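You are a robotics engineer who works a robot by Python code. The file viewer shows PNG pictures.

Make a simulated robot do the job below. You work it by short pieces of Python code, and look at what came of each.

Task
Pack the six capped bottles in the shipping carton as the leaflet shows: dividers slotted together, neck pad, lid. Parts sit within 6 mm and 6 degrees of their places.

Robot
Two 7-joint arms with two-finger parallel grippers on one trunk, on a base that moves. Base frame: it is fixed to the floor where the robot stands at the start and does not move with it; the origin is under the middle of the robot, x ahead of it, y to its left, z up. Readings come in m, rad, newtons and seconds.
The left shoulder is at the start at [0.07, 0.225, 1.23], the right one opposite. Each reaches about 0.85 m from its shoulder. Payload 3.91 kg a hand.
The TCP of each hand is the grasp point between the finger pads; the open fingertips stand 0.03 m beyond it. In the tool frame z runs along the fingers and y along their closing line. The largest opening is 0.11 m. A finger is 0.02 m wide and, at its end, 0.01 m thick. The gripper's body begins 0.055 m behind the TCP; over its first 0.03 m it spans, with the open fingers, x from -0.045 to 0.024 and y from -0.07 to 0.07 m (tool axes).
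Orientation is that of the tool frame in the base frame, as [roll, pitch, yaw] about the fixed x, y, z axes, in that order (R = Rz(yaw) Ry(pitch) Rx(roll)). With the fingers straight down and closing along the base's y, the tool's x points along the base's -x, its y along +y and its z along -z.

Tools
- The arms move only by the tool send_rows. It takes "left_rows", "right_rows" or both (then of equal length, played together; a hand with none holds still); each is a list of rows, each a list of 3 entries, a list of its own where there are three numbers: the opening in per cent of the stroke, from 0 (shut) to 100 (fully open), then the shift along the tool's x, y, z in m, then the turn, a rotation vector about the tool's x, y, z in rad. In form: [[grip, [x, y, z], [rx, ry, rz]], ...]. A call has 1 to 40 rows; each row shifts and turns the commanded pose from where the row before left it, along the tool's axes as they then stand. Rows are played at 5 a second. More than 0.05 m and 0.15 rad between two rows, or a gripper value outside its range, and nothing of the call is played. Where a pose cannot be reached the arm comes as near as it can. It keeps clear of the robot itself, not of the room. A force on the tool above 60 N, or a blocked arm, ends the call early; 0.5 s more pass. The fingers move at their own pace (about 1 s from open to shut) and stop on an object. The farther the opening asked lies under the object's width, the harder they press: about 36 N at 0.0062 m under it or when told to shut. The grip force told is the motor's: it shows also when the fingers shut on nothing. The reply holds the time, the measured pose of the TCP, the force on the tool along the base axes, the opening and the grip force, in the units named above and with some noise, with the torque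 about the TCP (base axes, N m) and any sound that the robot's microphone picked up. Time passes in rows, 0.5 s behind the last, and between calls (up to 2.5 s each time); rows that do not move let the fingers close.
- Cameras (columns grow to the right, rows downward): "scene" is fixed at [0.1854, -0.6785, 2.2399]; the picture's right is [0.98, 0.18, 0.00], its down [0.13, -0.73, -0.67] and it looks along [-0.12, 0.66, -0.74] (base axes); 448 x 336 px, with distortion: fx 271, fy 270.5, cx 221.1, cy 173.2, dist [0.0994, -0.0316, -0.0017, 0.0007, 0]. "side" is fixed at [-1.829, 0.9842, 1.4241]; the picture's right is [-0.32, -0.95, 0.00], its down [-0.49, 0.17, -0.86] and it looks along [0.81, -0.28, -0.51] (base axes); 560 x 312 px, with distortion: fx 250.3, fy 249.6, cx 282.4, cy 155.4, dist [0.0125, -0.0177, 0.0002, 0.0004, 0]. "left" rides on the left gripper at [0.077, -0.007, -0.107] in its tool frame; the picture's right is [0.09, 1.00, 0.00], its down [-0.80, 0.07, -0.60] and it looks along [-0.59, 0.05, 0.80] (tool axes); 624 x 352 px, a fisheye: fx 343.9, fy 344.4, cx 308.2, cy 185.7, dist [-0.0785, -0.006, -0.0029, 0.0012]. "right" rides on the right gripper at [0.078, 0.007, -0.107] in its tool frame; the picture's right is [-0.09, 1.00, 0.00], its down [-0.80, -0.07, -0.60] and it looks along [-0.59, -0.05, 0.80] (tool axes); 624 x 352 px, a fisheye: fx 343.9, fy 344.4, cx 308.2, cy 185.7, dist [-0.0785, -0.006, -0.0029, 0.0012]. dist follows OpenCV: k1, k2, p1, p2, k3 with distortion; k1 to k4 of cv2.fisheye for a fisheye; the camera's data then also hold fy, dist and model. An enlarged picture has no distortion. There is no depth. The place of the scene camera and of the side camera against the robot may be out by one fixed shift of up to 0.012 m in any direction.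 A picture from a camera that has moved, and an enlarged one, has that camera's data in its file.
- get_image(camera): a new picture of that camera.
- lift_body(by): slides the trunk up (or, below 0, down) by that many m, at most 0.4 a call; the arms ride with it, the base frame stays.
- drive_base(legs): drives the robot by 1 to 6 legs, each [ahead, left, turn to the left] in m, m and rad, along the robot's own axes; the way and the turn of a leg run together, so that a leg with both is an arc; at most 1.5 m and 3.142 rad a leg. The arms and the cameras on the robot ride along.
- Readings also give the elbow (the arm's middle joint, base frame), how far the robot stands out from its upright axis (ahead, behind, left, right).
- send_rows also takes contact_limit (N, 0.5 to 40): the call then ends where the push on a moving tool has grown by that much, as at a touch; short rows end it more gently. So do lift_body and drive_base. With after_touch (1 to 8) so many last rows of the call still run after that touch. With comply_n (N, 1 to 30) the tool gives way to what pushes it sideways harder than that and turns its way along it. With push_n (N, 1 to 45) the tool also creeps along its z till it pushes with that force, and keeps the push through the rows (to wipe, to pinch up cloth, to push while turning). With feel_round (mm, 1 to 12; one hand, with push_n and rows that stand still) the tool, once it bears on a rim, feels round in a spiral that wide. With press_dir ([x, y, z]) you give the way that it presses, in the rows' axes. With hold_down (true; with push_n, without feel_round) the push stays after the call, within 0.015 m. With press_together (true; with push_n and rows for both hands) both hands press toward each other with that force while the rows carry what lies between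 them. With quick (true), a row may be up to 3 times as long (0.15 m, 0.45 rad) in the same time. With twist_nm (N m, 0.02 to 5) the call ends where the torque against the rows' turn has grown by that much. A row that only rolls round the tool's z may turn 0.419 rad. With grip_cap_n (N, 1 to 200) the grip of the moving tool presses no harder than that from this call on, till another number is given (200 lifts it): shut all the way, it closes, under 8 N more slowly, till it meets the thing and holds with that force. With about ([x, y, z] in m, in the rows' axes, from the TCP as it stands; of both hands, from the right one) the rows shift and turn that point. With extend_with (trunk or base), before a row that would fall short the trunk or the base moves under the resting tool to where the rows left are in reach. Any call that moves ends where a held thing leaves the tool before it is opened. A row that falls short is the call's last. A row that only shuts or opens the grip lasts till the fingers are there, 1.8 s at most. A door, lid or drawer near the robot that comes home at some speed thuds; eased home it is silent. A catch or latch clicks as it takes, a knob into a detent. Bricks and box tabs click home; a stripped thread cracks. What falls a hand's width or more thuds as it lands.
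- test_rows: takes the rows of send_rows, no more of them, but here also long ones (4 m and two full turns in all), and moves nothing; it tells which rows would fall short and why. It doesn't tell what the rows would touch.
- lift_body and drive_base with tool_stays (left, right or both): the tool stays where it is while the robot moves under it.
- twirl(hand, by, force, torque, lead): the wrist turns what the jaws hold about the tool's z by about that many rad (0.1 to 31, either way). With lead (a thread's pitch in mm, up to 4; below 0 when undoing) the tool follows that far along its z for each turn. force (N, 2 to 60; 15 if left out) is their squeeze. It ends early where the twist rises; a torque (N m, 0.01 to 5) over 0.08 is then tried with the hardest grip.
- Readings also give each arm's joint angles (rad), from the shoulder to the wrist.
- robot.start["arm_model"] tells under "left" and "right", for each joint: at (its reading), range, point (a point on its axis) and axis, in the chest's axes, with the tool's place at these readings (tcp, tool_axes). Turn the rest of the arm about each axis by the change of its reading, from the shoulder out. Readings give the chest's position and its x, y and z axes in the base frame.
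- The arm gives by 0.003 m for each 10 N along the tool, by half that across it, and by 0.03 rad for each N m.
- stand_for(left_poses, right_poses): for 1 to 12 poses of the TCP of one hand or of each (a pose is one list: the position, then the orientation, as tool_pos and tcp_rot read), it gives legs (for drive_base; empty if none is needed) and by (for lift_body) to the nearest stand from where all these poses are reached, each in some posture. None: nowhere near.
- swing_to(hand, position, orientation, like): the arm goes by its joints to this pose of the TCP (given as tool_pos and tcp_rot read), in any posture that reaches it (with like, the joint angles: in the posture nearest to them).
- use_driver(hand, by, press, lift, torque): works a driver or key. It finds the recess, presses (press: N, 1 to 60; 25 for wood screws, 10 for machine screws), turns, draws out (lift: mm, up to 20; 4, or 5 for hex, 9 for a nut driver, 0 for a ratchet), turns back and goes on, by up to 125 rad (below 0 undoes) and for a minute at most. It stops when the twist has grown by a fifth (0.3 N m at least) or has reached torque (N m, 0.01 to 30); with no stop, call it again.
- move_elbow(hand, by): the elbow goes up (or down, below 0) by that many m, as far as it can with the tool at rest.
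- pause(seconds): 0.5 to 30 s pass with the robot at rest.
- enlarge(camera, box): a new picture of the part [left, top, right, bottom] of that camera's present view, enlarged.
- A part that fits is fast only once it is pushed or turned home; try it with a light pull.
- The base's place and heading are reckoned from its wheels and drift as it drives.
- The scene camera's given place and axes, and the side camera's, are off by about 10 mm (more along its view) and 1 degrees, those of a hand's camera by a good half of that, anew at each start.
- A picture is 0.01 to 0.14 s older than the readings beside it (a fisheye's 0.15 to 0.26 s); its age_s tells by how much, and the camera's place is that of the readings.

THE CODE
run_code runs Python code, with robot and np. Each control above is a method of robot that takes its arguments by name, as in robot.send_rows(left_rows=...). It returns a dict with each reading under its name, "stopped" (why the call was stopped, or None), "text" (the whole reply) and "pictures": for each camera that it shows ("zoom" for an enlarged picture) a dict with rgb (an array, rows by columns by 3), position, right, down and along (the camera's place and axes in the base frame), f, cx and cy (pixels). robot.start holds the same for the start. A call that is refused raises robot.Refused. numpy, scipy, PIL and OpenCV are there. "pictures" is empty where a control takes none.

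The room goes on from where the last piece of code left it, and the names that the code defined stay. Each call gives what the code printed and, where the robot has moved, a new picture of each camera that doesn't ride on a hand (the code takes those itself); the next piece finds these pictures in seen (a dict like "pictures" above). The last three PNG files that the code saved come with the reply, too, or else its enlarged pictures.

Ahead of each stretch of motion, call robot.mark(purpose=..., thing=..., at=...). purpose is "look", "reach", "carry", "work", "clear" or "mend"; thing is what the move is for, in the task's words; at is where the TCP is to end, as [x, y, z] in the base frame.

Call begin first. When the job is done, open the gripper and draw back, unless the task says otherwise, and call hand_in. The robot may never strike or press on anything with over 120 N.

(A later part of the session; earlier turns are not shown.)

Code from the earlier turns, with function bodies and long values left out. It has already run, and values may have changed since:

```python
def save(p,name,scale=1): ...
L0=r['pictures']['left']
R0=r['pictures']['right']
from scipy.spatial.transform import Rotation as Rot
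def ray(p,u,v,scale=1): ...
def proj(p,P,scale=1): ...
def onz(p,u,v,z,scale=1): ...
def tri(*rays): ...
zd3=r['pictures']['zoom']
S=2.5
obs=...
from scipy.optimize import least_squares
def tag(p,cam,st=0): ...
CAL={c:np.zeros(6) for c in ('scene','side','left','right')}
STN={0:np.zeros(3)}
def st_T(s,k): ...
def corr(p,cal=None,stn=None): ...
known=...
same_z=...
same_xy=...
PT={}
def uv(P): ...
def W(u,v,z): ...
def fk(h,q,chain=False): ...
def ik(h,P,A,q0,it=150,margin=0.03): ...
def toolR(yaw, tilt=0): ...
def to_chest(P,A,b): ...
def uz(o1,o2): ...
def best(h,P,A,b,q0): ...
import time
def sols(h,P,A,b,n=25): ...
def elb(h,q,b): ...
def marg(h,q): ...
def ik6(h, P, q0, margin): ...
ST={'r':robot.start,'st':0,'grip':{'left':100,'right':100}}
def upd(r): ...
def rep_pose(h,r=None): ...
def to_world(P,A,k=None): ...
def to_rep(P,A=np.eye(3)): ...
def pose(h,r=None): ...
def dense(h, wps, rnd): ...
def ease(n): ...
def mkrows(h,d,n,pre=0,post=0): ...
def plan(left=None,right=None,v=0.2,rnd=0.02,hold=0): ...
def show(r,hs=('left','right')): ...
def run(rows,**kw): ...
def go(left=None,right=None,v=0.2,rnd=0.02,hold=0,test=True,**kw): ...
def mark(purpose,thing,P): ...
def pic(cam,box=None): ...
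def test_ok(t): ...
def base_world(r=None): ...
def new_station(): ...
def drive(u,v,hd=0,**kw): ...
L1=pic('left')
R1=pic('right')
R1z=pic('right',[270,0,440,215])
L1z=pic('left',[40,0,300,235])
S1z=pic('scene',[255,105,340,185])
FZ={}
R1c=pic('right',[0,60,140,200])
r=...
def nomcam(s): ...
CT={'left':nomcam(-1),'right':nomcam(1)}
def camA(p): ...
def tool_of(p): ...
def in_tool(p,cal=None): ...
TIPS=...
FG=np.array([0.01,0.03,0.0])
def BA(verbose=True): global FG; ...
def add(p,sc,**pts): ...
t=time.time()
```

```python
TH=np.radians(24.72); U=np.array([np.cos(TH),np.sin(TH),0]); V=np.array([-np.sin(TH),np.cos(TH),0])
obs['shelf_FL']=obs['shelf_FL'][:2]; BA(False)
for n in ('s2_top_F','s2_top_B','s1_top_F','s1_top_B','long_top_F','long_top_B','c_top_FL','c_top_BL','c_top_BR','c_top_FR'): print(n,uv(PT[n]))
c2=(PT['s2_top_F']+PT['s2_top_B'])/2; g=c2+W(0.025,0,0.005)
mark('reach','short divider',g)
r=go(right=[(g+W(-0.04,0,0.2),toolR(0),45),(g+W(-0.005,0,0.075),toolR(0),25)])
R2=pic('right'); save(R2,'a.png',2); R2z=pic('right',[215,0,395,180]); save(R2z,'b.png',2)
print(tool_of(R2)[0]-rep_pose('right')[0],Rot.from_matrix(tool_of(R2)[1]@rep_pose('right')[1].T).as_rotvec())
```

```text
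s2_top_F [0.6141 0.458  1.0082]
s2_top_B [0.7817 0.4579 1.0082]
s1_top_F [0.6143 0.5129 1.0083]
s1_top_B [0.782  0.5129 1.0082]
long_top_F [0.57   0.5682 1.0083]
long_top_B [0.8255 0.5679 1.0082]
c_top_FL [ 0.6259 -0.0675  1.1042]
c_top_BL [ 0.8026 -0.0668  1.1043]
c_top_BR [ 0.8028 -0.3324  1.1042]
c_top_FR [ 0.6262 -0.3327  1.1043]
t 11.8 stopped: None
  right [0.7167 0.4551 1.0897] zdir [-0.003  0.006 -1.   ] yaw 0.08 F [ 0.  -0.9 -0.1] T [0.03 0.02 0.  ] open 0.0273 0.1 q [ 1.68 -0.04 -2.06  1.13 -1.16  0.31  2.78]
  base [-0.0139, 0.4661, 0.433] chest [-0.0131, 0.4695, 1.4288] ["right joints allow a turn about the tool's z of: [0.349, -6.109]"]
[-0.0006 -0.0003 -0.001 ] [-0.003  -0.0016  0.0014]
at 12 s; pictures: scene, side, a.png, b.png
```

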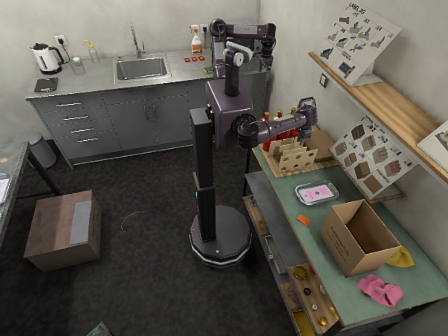

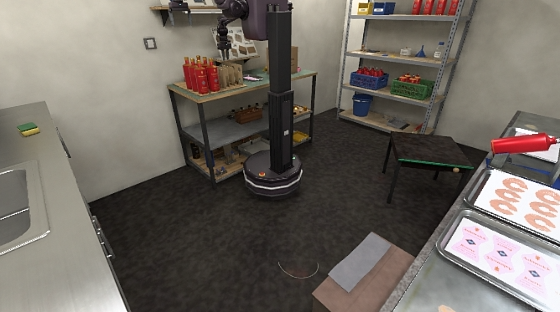

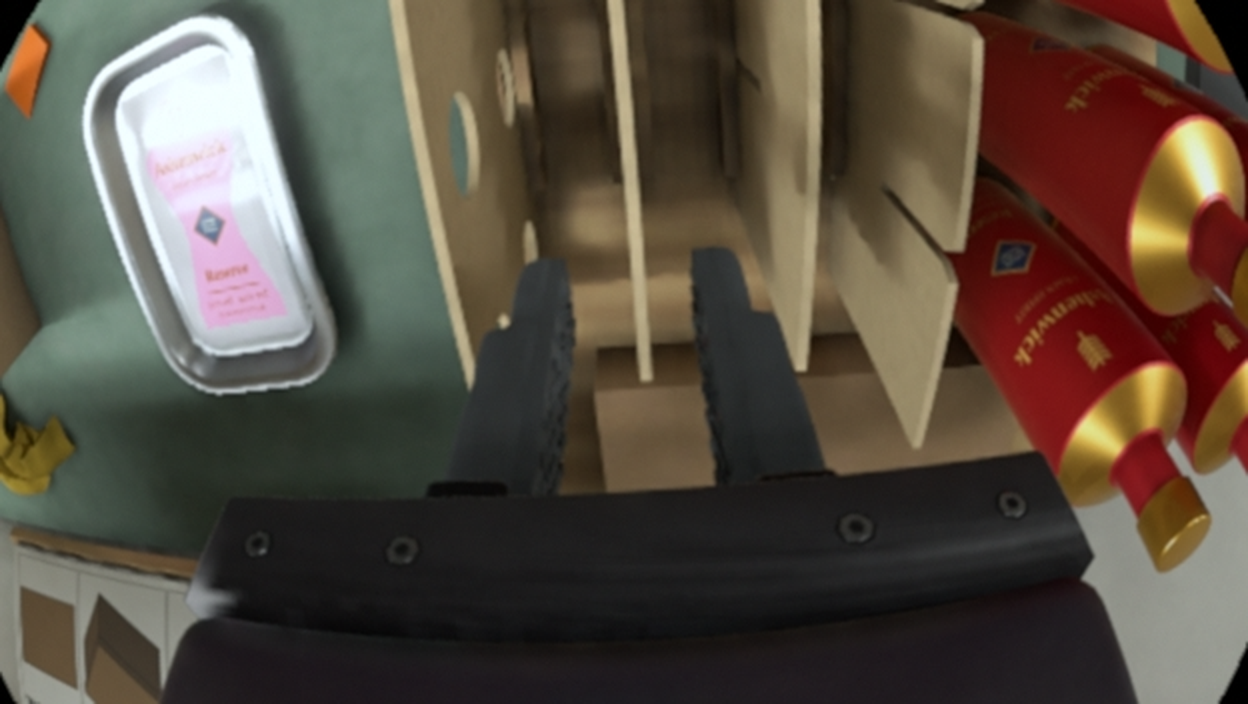

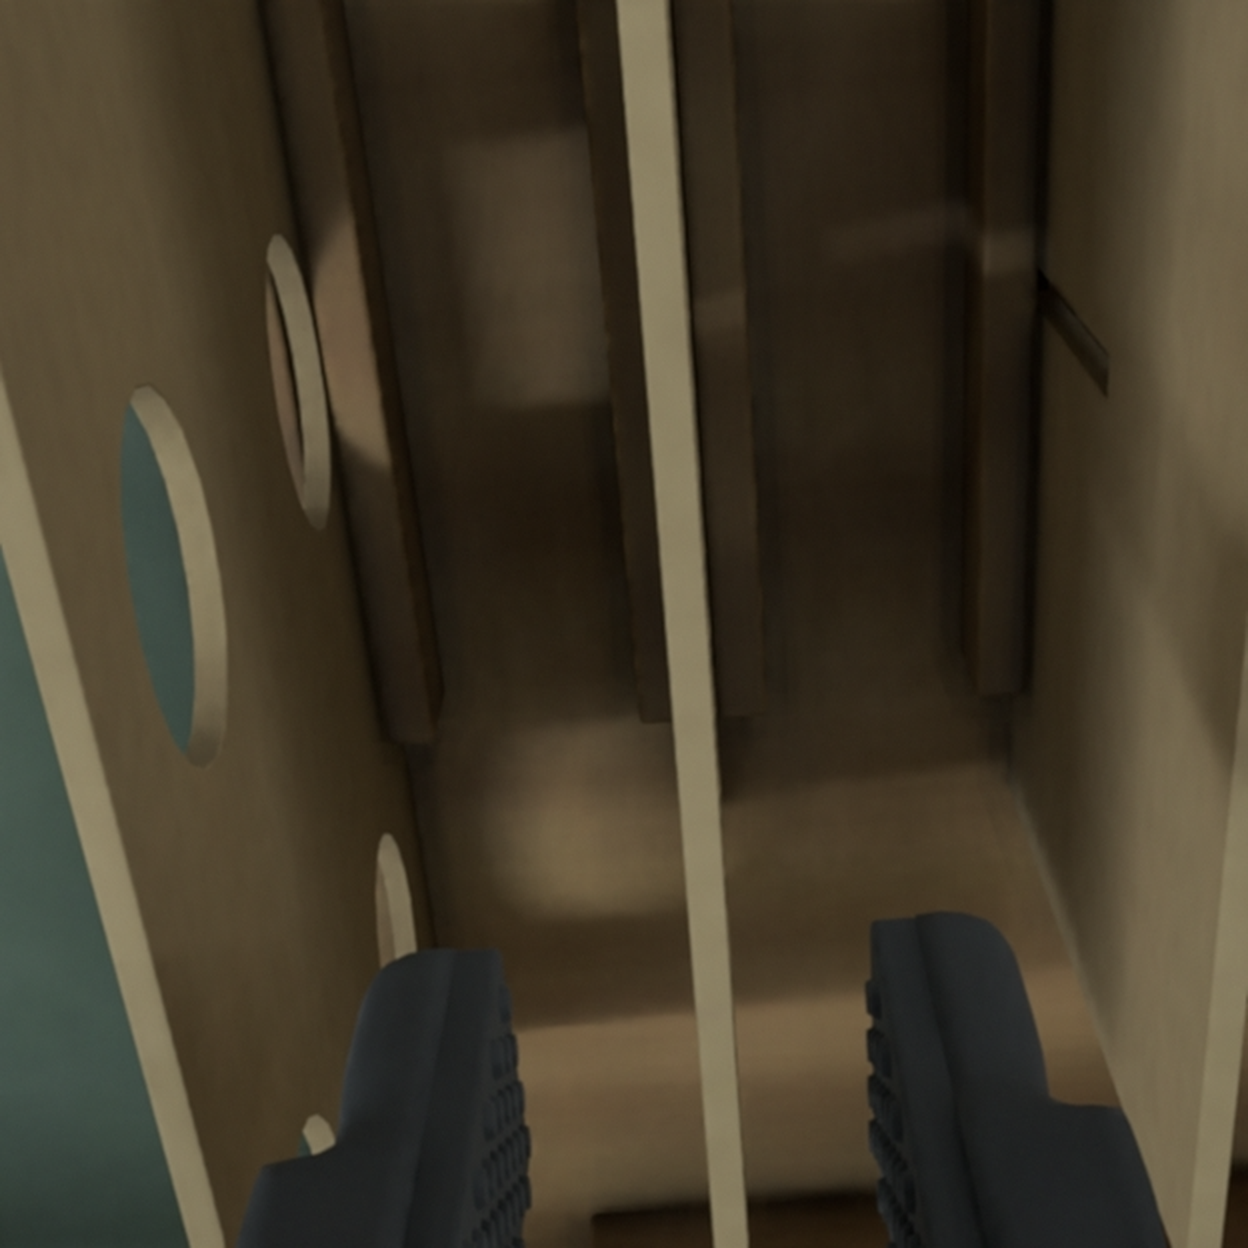

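```python
add(R2,2,s2_top_B=(646,380),s1_top_B=(801,371),long_top_B=(917,447),lid_top_FR=(595,392),lid_bot_FR=(596,348),capBR=(1183,541))
TIPS+=[(R2z,(501+.5)/2-.5,(950+.5)/2-.5,1,-1,0.0273),(R2z,(871+.5)/2-.5,(921+.5)/2-.5,1,1,0.0273)]
BA()
q=corr(R2z)
for a,b in ((617,5),(668,5),(712,1240),(747,1240)): print(uv(onz(q,a,b,PT['s2_top_B'][2],2)))
for a,b in ((641,722),(765,714)): print('block',uv(onz(q,a,b,0.879,2)))
for a,b in ((1108,357),(1108,396)):
    o,d=ray(q,a,b,2); print('slot end',uv(o+d*((PT['s1_top_B']@V-0.002)-o@V)/(d@V)))
for n in ('s2_top_F','s2_top_B','s1_top_F','s1_top_B','long_top_F','long_top_B'): print(n,uv(PT[n]))
CP={}
def pose(h,r=None):
    if r is not None: return to_world(*rep_pose(h,r))
    key=(h,ST['r']['time_s'])
    if key not in CP: CP[key]=tool_of(pic(h))
    return to_world(*CP[key])
def where(h):
    P,A=pose(h); B=Rot.from_rotvec([0,0,-TH]).as_matrix()@A
    print('  cam-pose',h,uv(P),'zdir',B[:,2].round(4),'yaw',round(np.degrees(np.arctan2(B[1,1],B[0,1]))-90,2))
where('right')
```

```text
cost 41.1 n 151
[('table_FR', 'right', 0, [-5.0, -0.6], 3.1), ('lid_bot_FR', 'right', 1, [1.9, 1.0], 2.1), ('tipR2', 'scene', 0, [-1.5, -4.6], 2.4)]
{'scene': array([-0.0021,  0.0048, -0.0097, -0.0049,  0.0053,  0.0055]), 'side': array([-0.0048,  0.0046,  0.008 ,  0.0141, -0.    ,  0.0049]), 'left': array([ 0.0015,  0.0011,  0.0049,  0.0017, -0.0009,  0.0063]), 'right': array([-0.0024,  0.0001, -0.0037, -0.0031, -0.007 , -0.0043])}
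{0: array([0., 0., 0.]), 1: array([ 0.0006, -0.0015,  0.0086])} [0.0096 0.0292 0.0007]
[0.6499 0.4559 1.0071]
[0.6502 0.46   1.0071]
[0.7731 0.4555 1.0071]
[0.7735 0.4596 1.0071]
block [0.7583 0.4472 0.879 ]
block [0.7587 0.4677 0.879 ]
slot end [0.6964 0.5109 0.9331]
slot end [0.7007 0.5109 0.9343]
s2_top_F [0.615  0.4582 1.0071]
s2_top_B [0.7829 0.4577 1.0071]
s1_top_F [0.6153 0.5132 1.0071]
s1_top_B [0.7832 0.5129 1.0071]
long_top_F [0.5709 0.5686 1.0072]
long_top_B [0.8269 0.568  1.0071]
  cam-pose right [0.7167 0.4566 1.0887] zdir [-0.0028  0.0022 -1.    ] yaw 0.18
at 12 s; pictures: none, as the robot has not moved
```

```python
g=W(0.724,0.4578,1.012)
r=go(right=[(g,toolR(-0.1),16)],v=0.12); where('right')
R3=pic('right'); save(R3,'a.png',2)
print(tool_of(R3)[0]-rep_pose('right')[0],Rot.from_matrix(tool_of(R3)[1]@rep_pose('right')[1].T).as_rotvec())
```

```text
t 13.9 stopped: None
  right [0.7262 0.4576 1.0116] zdir [ 0.003 -0.005 -1.   ] yaw -0.25 F [ 0.6 -0.1 -0.4] T [ 0.   -0.02  0.  ] open 0.0216 0.0 q [ 1.49 -0.12 -2.08  0.9  -1.12  0.23  2.67]
  base [-0.0139, 0.4661, 0.433] chest [-0.0118, 0.4691, 1.4278] ["right joints allow a turn about the tool's z of: [0.698, -6.109]"]
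  cam-pose right [0.7254 0.4579 1.0116] zdir [ 0.0042 -0.0053 -1.    ] yaw -0.31
[-0.0009 -0.     -0.    ] [-0.0001 -0.0014 -0.0011]
at 14 s; pictures: scene, side, a.png
```

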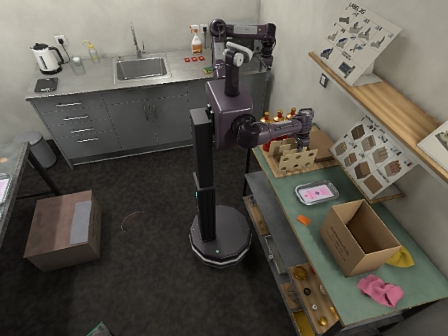

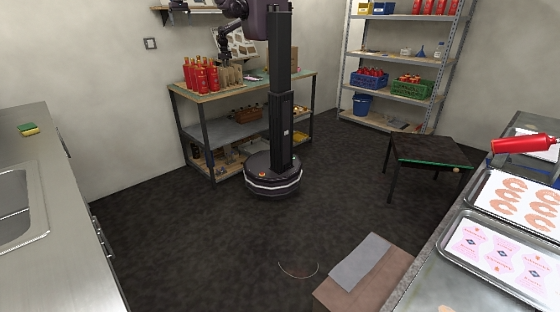

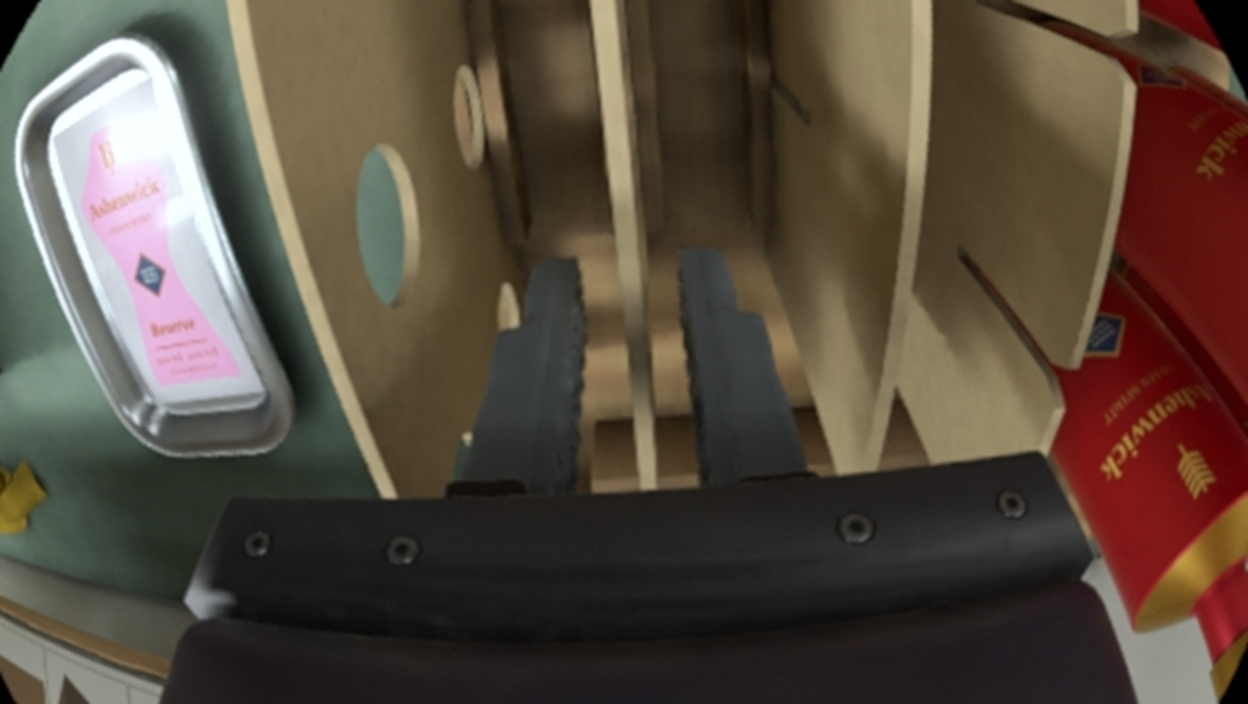

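```python
def grip(h,g,n=1,**kw):
    return run({h+'_rows':[[g,[0,0,0],[0,0,0]]]*n},**kw)
r=grip('right',0,1); where('right')
R4=pic('right'); save(R4,'a.png',2)
HP={}
HP['s2']=pose('right')
```

```text
t 14.4 stopped: None
  right [0.7258 0.4579 1.0116] zdir [ 0.003 -0.001 -1.   ] yaw -0.07 F [0.6 0.6 0.4] T [ 0.1  -0.03  0.  ] open 0.003 36.6 q [ 1.49 -0.11 -2.08  0.9  -1.12  0.22  2.67]
  base [-0.0139, 0.4661, 0.433] chest [-0.0117, 0.4691, 1.4278] ['left_mean force: [-0.15, 0.42, -0.17]', 'right_mean force: [-0.17, 0.51, -0.2]', "right joints allow a turn about the tool's z of: [0.698, -6.109]"]
  cam-pose right [0.7247 0.4585 1.0113] zdir [ 0.003  0.    -1.   ] yaw -0.13
at 14 s; pictures: scene, side, a.png
```

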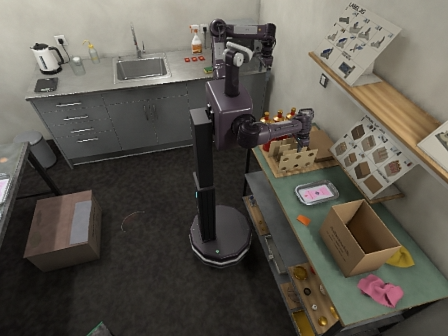

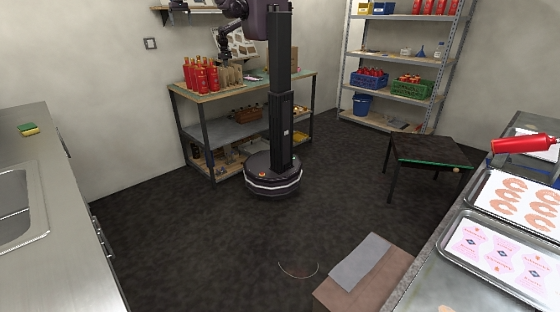

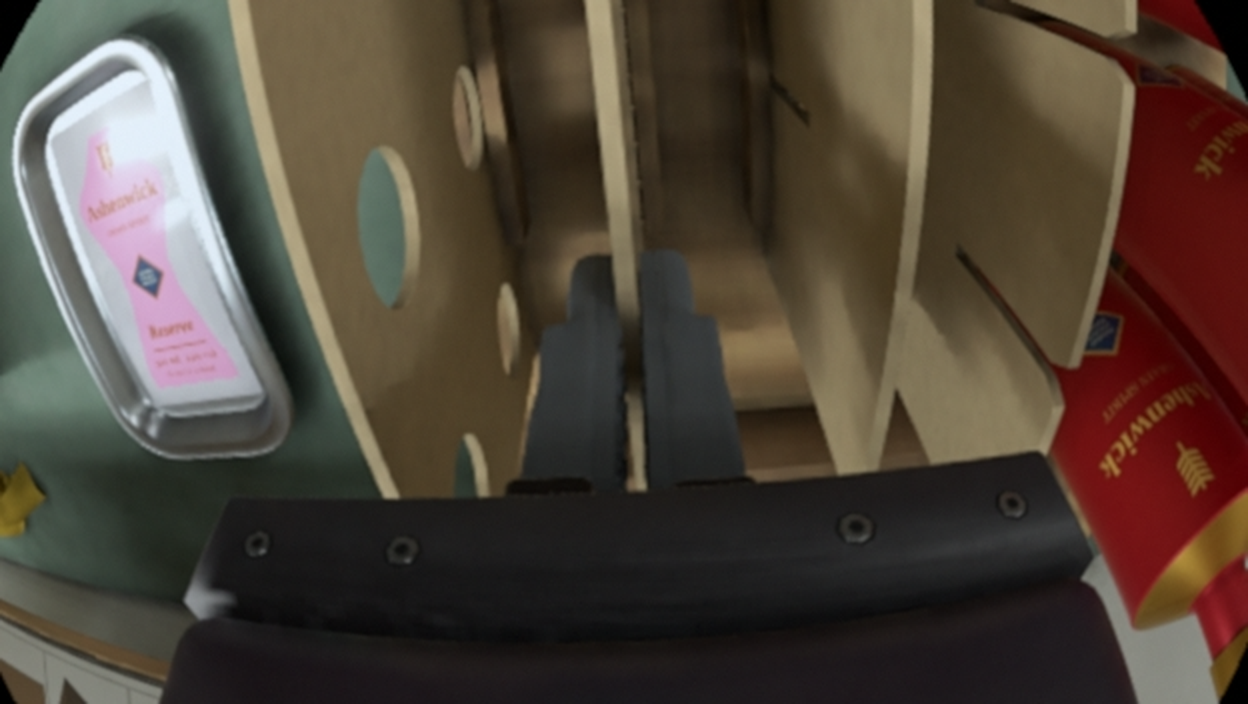

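```python
def long_rows(h,wps):
    P0,A0=pose(h); rows=[]
    for w in wps:
        rows.append([ST['grip'][h],(A0.T@(w[0]-P0)).tolist(),Rot.from_matrix(A0.T@w[1]).as_rotvec().tolist()]); P0,A0=w[0],w[1]
    return {h+'_rows':rows}
bv=uv(base_world()[0]); print(bv)
wl=[(W(0.66,0.60,1.25),toolR(0)),(W(0.699,0.568,1.012),toolR(0)),(W(0.699,0.568,1.2),toolR(0)),(W(0.714,0.56,1.29),toolR(-90))]
print(robot.test_rows(**long_rows('left',wl))['text'])
rows=plan(left=[(W(0.66,0.62,1.25),toolR(0),45),(W(0.694,0.568,1.09),toolR(0),25)],right=[(W(0.725,0.458,1.22),toolR(0)),(W(0.64,0.22,1.30),toolR(0))])
print(len(rows['left_rows']),robot.test_rows(**rows)['text'])
q,e=best('left',W(0.66,0.60,1.22),toolR(0),[bv[0],bv[1],0,1.428],[1.9,0.5,-2.0,1.5,-1.2,0.3,2.5]); print(q,e)
```

```text
[0.1822 0.4276 0.    ]
left hand would fall short: row 2, 3, 4 (row 2: joint 1, 2 at its end (1 is at the shoulder); short by 0.171 m and 0.0 rad; another posture of the arm reaches the last pose; with extend_with the robot looks for a place from which the rows are in reach)
14 left hand would fall short: row 11, 12, 13, 14 (row 11: joint 1, 2 at its end (1 is at the shoulder); short by 0.024 m and 0.0 rad; another posture of the arm reaches the last pose; with extend_with the robot looks for a place from which the rows are in reach)
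[ 2.0106  0.6577 -1.9781  1.7811 -1.3729  0.3127  2.6544] 0.0001881692159982485
at 14 s; pictures: scene, side
```

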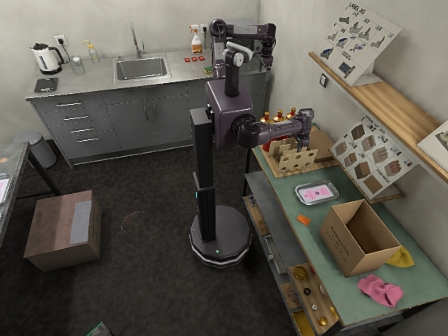

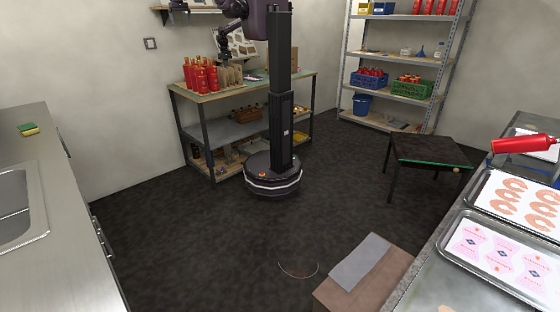

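```python
P,A=pose('right')
mark('carry','short divider',W(0.64,0.22,1.30))
r=go(right=[(P+W(0,0,0.2),A),(W(0.64,0.22,1.30),toolR(0))],rnd=0.025); where('right')
b=[bv[0],bv[1],0,1.428]; qs=np.array(ST['r']['left_joint angles'])
tgt=W(0.63,0.575,1.22); qt,e=best('left',tgt,toolR(0),b,[1.9,0.6,-2.0,1.7,-1.2,0.3,2.5]); print(qt,e)
for f in np.linspace(0,1,11):
    q=qs+(qt-qs)*f; p,a,pts,_=fk('left',q,True); o=np.array([b[0],b[1],b[3]]); print((p+o).round(3),a[:,2].round(2),(pts[3]+o).round(2),(pts[4]+o).round(2))
```

```text
t 17.8 stopped: None
  right [0.6399 0.2192 1.3002] zdir [ 0.002 -0.003 -1.   ] yaw -0.25 F [ 1.   0.2 -0.2] T [-0.01  0.    0.01] open 0.003 36.4 q [ 2.44  0.7  -2.24  1.9  -1.32  0.57  2.64]
  base [-0.0139, 0.4661, 0.433] chest [-0.013, 0.4672, 1.4277] ["right joints allow a turn about the tool's z of: [0.349, -5.76]"]
  cam-pose right [0.6401 0.2198 1.3005] zdir [ 0.0009 -0.0018 -1.    ] yaw -0.21
[ 2.0119  0.6478 -1.9406  1.897  -1.3686  0.3028  2.7855] 1.147758692141787e-06
[0.577 0.839 1.37 ] [ 0.01 -0.   -1.  ] [0.28 0.88 1.63] [0.56 0.79 1.62]
[0.558 0.871 1.345] [ 0.06 -0.13 -0.99] [0.25 0.91 1.59] [0.53 0.86 1.6 ]
[0.55  0.874 1.307] [ 0.1  -0.26 -0.96] [0.23 0.93 1.54] [0.51 0.9  1.56]
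[0.557 0.851 1.268] [ 0.11 -0.39 -0.91] [0.23 0.95 1.49] [0.52 0.91 1.51]
[0.573 0.805 1.238] [ 0.09 -0.49 -0.86] [0.26 0.95 1.44] [0.54 0.9  1.47]
[0.591 0.746 1.219] [ 0.04 -0.56 -0.83] [0.3  0.95 1.41] [0.57 0.86 1.45]
[0.605 0.683 1.212] [-0.03 -0.57 -0.82] [0.34 0.93 1.4 ] [0.59 0.81 1.44]
[0.612 0.627 1.211] [-0.09 -0.51 -0.85] [0.39 0.91 1.41] [0.62 0.74 1.44]
[0.614 0.587 1.212] [-0.12 -0.39 -0.91] [0.43 0.89 1.44] [0.62 0.67 1.46]
[0.618 0.568 1.213] [-0.09 -0.22 -0.97] [0.46 0.85 1.48] [0.62 0.61 1.47]
[0.63  0.575 1.22 ] [ 0.  0. -1.] [0.48 0.82 1.53] [0.61 0.57 1.48]
at 18 s; pictures: scene, side
```

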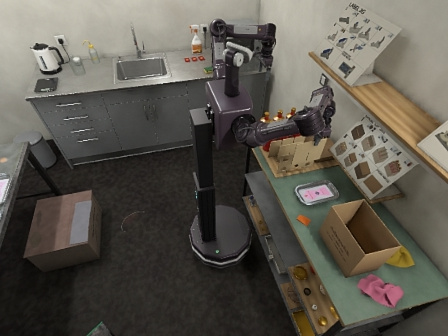

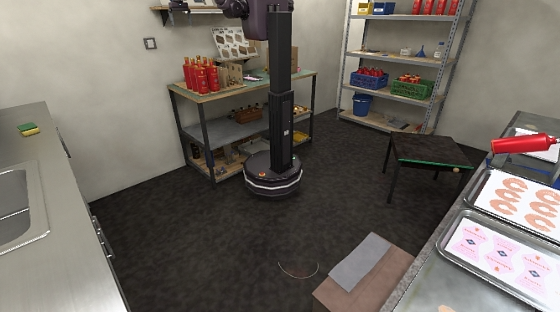

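```python
def swing(h,P,A,like=None):
    p,a=to_rep(P,A); kw={} if like is None else {'like':[float(x) for x in like]}
    r=upd(robot.swing_to(hand=h,position=p.tolist(),orientation=Rot.from_matrix(a).as_euler('xyz').tolist(),**kw)); show(r,[h]); return r
mark('reach','long divider',W(0.699,0.568,1.012))
tgt=W(0.61,0.575,1.23); qt,e=best('left',tgt,toolR(0),b,qt)
r=swing('left',tgt,toolR(0),qt); where('left')
L2=pic('left'); save(L2,'a.png',2); L2z=pic('left',[150,0,430,250]); save(L2z,'b.png',2)
```

```text
t 23.4 stopped: None
  left [0.6102 0.5754 1.2298] zdir [ 0.003 -0.001 -1.   ] yaw -0.13 F [ 0.8  0.4 -0.3] T [ 0.03 -0.    0.01] open 0.11 0.1 q [ 2.13  0.64 -2.02  2.01 -1.3   0.36  2.87]
  base [-0.0139, 0.4661, 0.433] chest [-0.0116, 0.4665, 1.4276] []
  cam-pose left [0.6102 0.5739 1.2281] zdir [-0.0022  0.0011 -1.    ] yaw -0.2
at 23 s; pictures: scene, side, a.png, b.png
```

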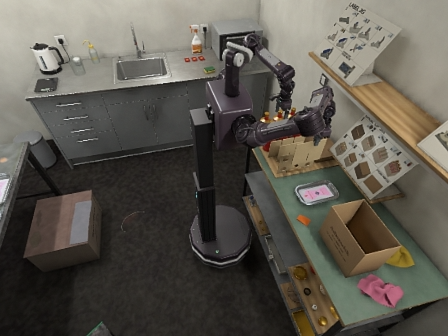

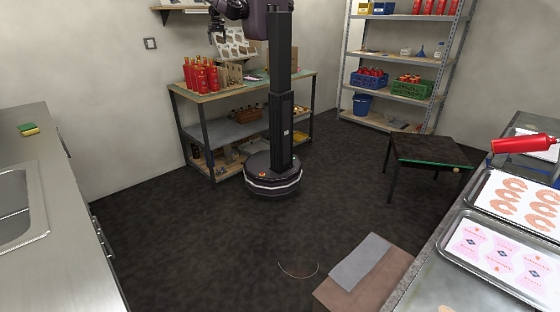

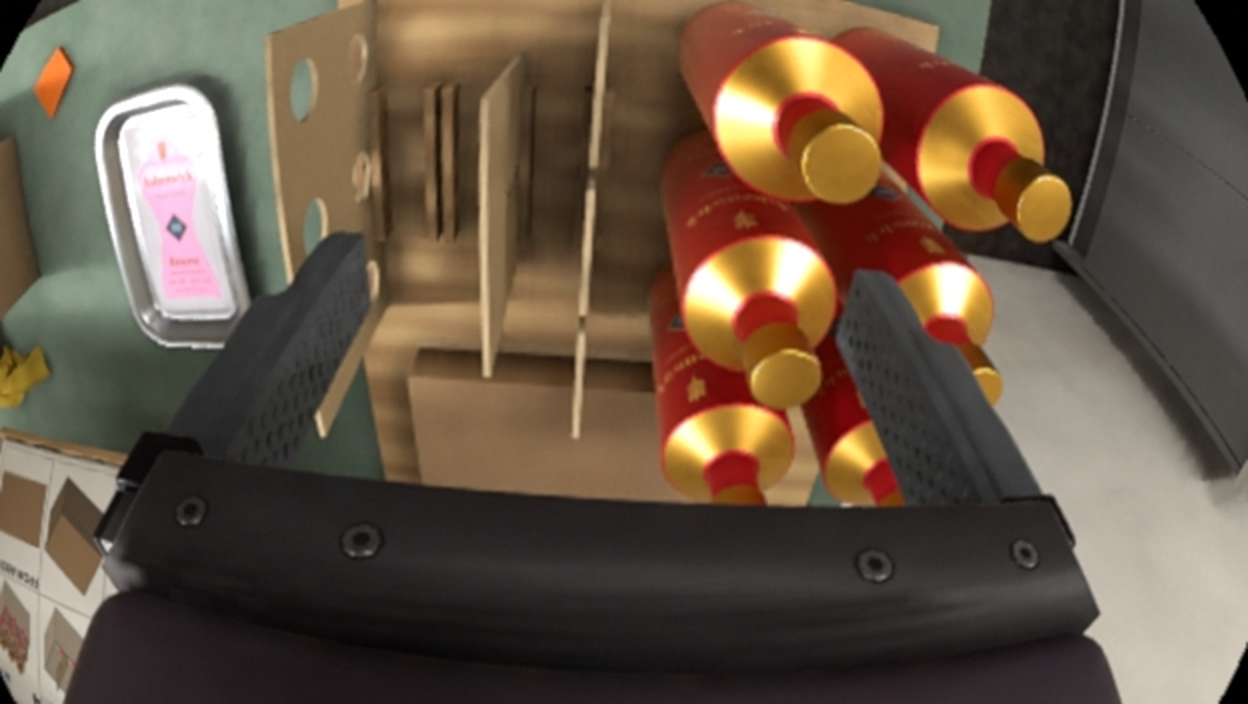

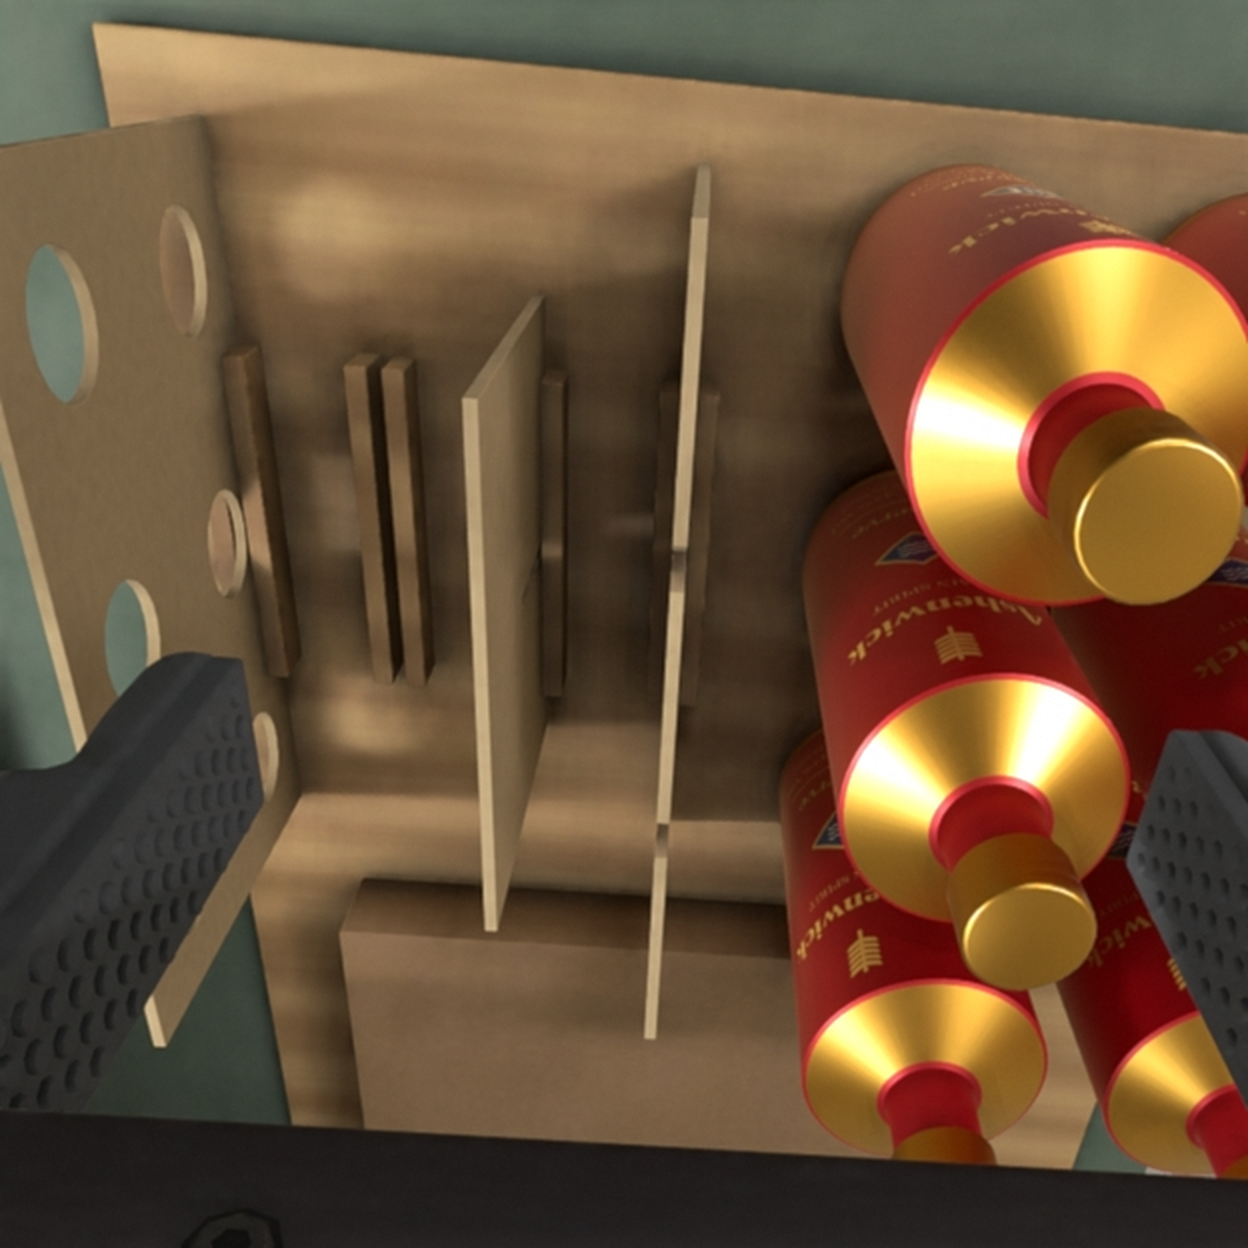

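```python
add(L2z,2,board_FR=(93,23),pad_bot_F=(201,114),pad_top_B=(158,1047),s1_top_F=(471,399),s1_top_B=(491,931),s1_bot_F=(541,295),long_top_F=(700,217),long_bot_F=(704,167),long_top_B=(650,1038),
    lid_top_FR=(341,931),lid_bot_FR=(362,880),capFR=(1158,521),capMR=(1028,935))
add(L2,2,capFL=(1043,207),pad_top_F=(270,35))
BA()
for n in ('s1_top_F','s1_top_B','s1_bot_F','long_top_F','long_top_B','long_bot_F','capFR','capMR','capBR','capFL','capML','capBL','pad_top_F','pad_top_B'): print(n,uv(PT[n]))
q=corr(L2z); zt=PT['long_top_F'][2]
for a in ((680,549),(677,592),(664,824),(660,856)): print('chamfer',uv(onz(q,*a,zt,2)))
zc=PT['capFR'][2]
print('cap dia',np.linalg.norm(onz(q,1074,530,zc-0.001,2)-onz(q,1243,512,zc-0.001,2)), np.linalg.norm(onz(q,961,938,zc-0.001,2)-onz(q,1096,932,zc-0.001,2)))
# bottle profile from the side view
qs_=corr(zd3); c=PT['capFR']
def prof(a,b):
    o,d=ray(qs_,a,b,S); n=(c-o); n[2]=0; n/=np.linalg.norm(n); P=o+d*((c-o)@n)/(d@n); return round(float(np.cross(n,P-c)[2]),4),round(float(P[2]),4)
for a in ((280,72),(364,68),(288,130),(371,125),(296,140),(366,136),(303,200),(375,196),(241,236),(447,226),(310,695),(502,686)): print(a,prof(*a))
```

```text
cost 46.5 n 166
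[('table_FR', 'right', 0, [-5.0, -0.7], 3.1), ('table_FR', 'left', 0, [-4.0, 1.5], 2.2), ('lid_bot_FR', 'right', 1, [1.8, 1.2], 2.1), ('tipR2', 'scene', 0, [-1.8, -4.9], 2.6)]
{'scene': array([-0.0014,  0.005 , -0.0111, -0.005 ,  0.0044,  0.0044]), 'side': array([-0.0018,  0.006 ,  0.0064,  0.0143, -0.0011,  0.0041]), 'left': array([0.0014, 0.0012, 0.0048, 0.0028, 0.0004, 0.0048]), 'right': array([-0.0024, -0.    , -0.0037, -0.0039, -0.0067, -0.0053])}
{0: array([0., 0., 0.]), 1: array([-0.0006, -0.0013,  0.0088])} [0.0096 0.0291 0.0007]
s1_top_F [0.6147 0.5139 1.0068]
s1_top_B [0.7828 0.5139 1.0068]
s1_bot_F [0.6149 0.5142 0.8569]
long_top_F [0.5702 0.5691 1.0068]
long_top_B [0.8265 0.5691 1.0068]
long_bot_F [0.5713 0.5689 0.8569]
capFR [0.6031 0.6592 1.102 ]
capMR [0.7022 0.6577 1.1021]
capBR [0.8033 0.6592 1.102 ]
capFL [0.6024 0.7597 1.1019]
capML [0.7025 0.7596 1.102 ]
capBL [0.8032 0.761  1.102 ]
pad_top_F [0.5703 0.4041 1.025 ]
pad_top_B [0.8265 0.4037 1.025 ]
chamfer [0.649  0.569  1.0068]
chamfer [0.6612 0.5689 1.0068]
chamfer [0.7368 0.5693 1.0068]
chamfer [0.7489 0.5686 1.0068]
cap dia 0.031747621401720355 0.03207783936990852
(280, 72) (0.0159, 1.1019)
(364, 68) (-0.0162, 1.102)
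(288, 130) (0.016, 1.0804)
(371, 125) (-0.0159, 1.0807)
(296, 140) (0.0135, 1.0765)
(366, 136) (-0.0134, 1.0767)
(303, 200) (0.0141, 1.0539)
(375, 196) (-0.0137, 1.054)
(241, 236) (0.0398, 1.0415)
(447, 226) (-0.0401, 1.0412)
(310, 695) (0.0397, 0.8584)
(502, 686) (-0.0383, 0.8562)
at 23 s; pictures: none, as the robot has not moved
```

```python
ST['grip']['left']=22
g=W(0.6985,0.569,1.012)
r=go(left=[(g+W(-0.01,0,0.10),toolR(0),22),(g,toolR(0),18)],v=0.16,rnd=0.015); where('left')
L3=pic('left'); save(L3,'a.png',2)
r=upd(robot.pause(seconds=0.5)); show(r,['left']); where('left'); print(pic('left')['position']-L3['position'])
```

```text
t 26.1 stopped: None
  left [0.6975 0.5698 1.0122] zdir [ 0.006 -0.004 -1.   ] yaw -0.0 F [ 0.2  0.5 -0.3] T [-0.01 -0.    0.01] open 0.024 0.2 q [ 1.59  0.4  -2.13  1.41 -1.02  0.09  2.6 ]
  base [-0.0139, 0.4661, 0.433] chest [-0.0113, 0.4668, 1.4298] ["left joints allow a turn about the tool's z of: [5.76, -0.524]"]
  cam-pose left [0.699  0.5691 1.0124] zdir [ 0.0062 -0.0014 -1.    ] yaw -0.03
t 26.6 stopped: None
  left [0.6993 0.5706 1.0136] zdir [ 0.006 -0.004 -1.   ] yaw -0.0 F [-0.7 -0.6  0. ] T [-0.01 -0.02  0.  ] open 0.0203 0.1 q [ 1.59  0.4  -2.13  1.41 -1.02  0.1   2.59]
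  base [-0.0139, 0.4661, 0.433] chest [-0.0112, 0.4667, 1.4298] ['left_mean force: [0.16, 0.07, -0.2]', 'right_mean force: [0.12, 0.28, 0.15]']
  cam-pose left [0.6994 0.5686 1.0119] zdir [ 0.0043 -0.0015 -1.    ] yaw 0.04
[ 0.0008 -0.0003 -0.0003]
at 27 s; pictures: scene, side, a.png
```

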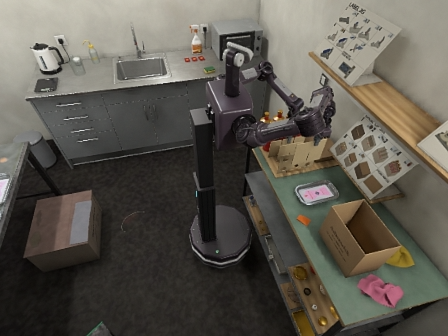

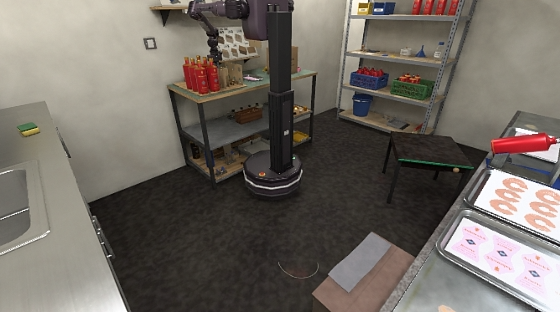

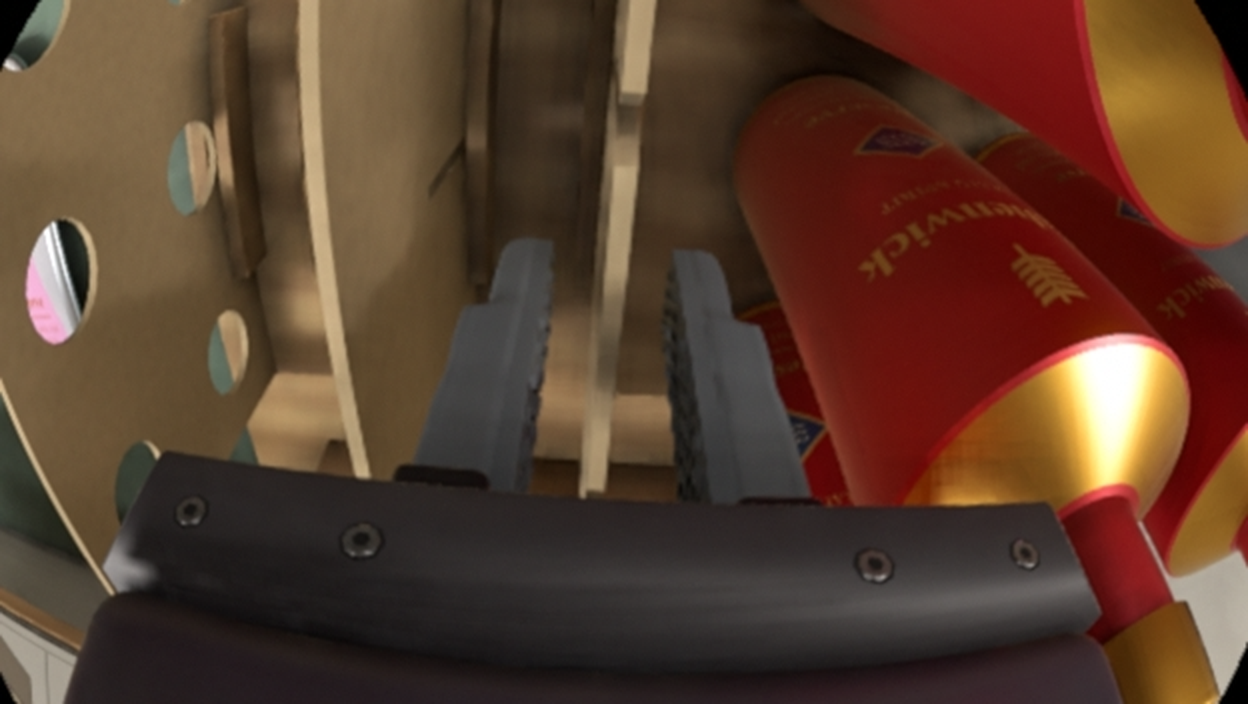

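```python
r=grip('left',0,1); where('left'); HP['long']=pose('left')
L4=pic('left'); L4z=pic('left',[260,0,370,110]); save(L4z,'a.png',1.5)
q=corr(L4z)
```

```text
t 27.1 stopped: None
  left [0.698  0.5707 1.0127] zdir [ 0.004 -0.004 -1.   ] yaw -0.0 F [-0.3  0.6 -0.1] T [-0.   -0.01  0.  ] open 0.0032 35.9 q [ 1.59  0.4  -2.13  1.41 -1.02  0.1   2.59]
  base [-0.0139, 0.4661, 0.433] chest [-0.0112, 0.4667, 1.4298] ['left_mean force: [-0.53, 0.02, -0.41]', 'right_mean force: [-0.05, 0.12, 0.0]', "left joints allow a turn about the tool's z of: [5.76, -0.524]"]
  cam-pose left [0.6988 0.5687 1.0121] zdir [ 0.0033 -0.001  -1.    ] yaw 0.04
at 27 s; pictures: scene, side, a.png
```

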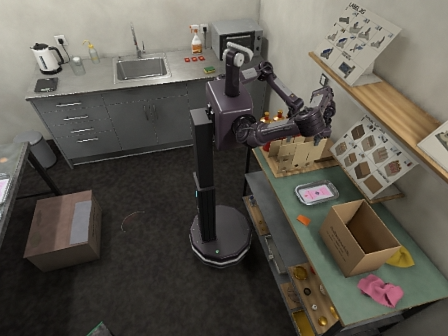

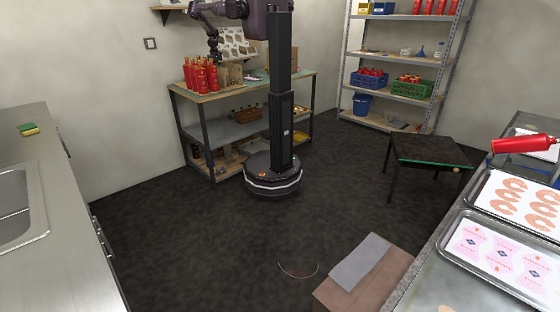

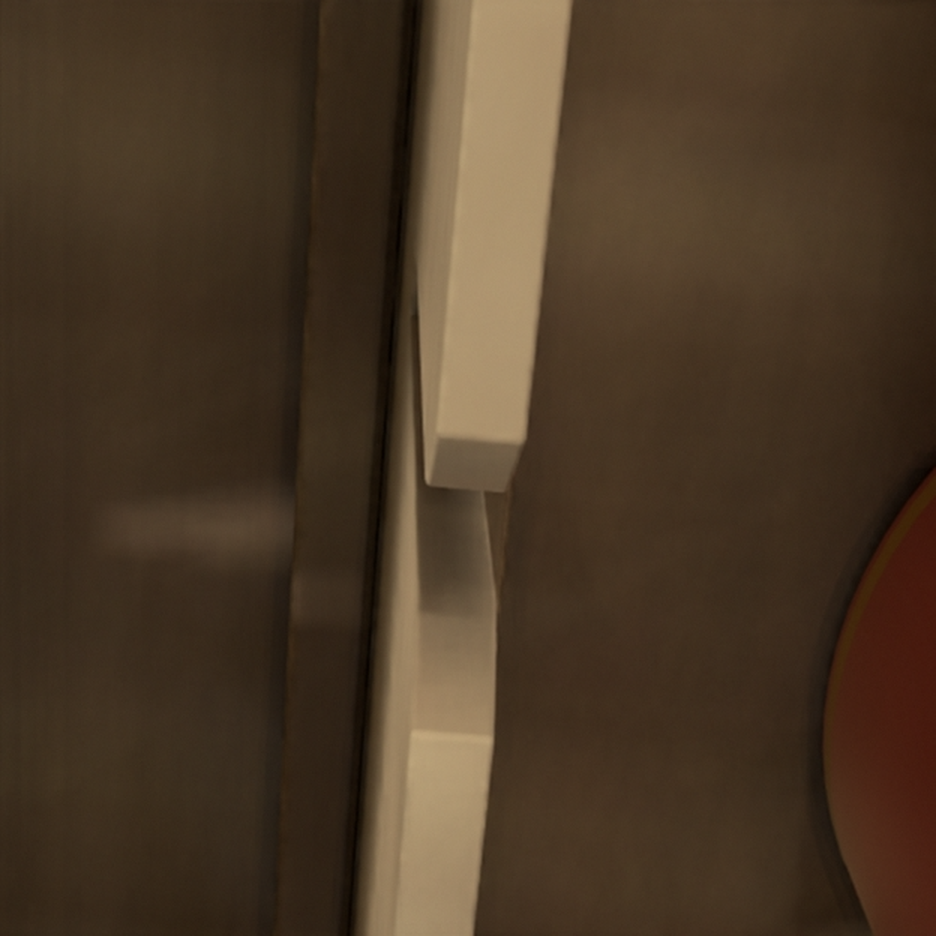

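```python
for a in ((483,440),(452,734)): print('chamfer',uv(onz(q,*a,1.0068,1.5)))
P,A=pose('left')
mark('carry','long divider',W(0.714,-0.2,1.012))
r=go(left=[(P+W(0,0,0.275),A),(W(0.712,bv[1]+0.035,1.295),toolR(-90))],rnd=0.015)
if r and not r['stopped']:
    where('left')
    r=drive(0.185,-0.235)
    L5=pic('left'); save(L5,'a.png',2); R5=pic('right'); save(R5,'b.png',2)
```

```text
chamfer [0.6492 0.569  1.0068]
chamfer [0.6623 0.5689 1.0068]
t 32.0 stopped: None
  left [0.7146 0.4638 1.2963] zdir [-0.007  0.002 -1.   ] yaw -89.85 F [ 0.  -1.1 -1.1] T [-0.02 -0.   -0.03] open 0.0032 36.1 q [ 2.3   0.06 -2.25  1.41 -1.08  0.81  1.29]
  base [-0.0139, 0.4661, 0.433] chest [-0.0102, 0.4668, 1.4297] ["left joints allow a turn about the tool's z of: [4.538, -1.92]"]
  cam-pose left [0.7135 0.4627 1.2952] zdir [-0.0045  0.0001 -1.    ] yaw -89.89
t 36.4 stopped: None
  left [ 0.7142 -0.2151  1.2968] zdir [-0.007 -0.001 -1.   ] yaw -91.17 F [-0.3  0.5 -0.6] T [-0.   -0.01 -0.01] open 0.0032 35.9 q [ 2.3   0.07 -2.25  1.42 -1.08  0.81  1.29]
  right [ 0.6363 -0.4605  1.3009] zdir [ 0.002 -0.003 -1.   ] yaw -1.55 F [0.5 0.3 0.3] T [ 0.01 -0.   -0.01] open 0.003 36.1 q [ 2.44  0.7  -2.24  1.91 -1.32  0.57  2.65]
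  base [0.2622, -0.1439, 0.412] chest [0.2646, -0.1426, 1.4298] []
  base uv [ 0.1828 -0.2413  0.    ] -0.609295206282153
at 36 s; pictures: scene, side, a.png, b.png
```

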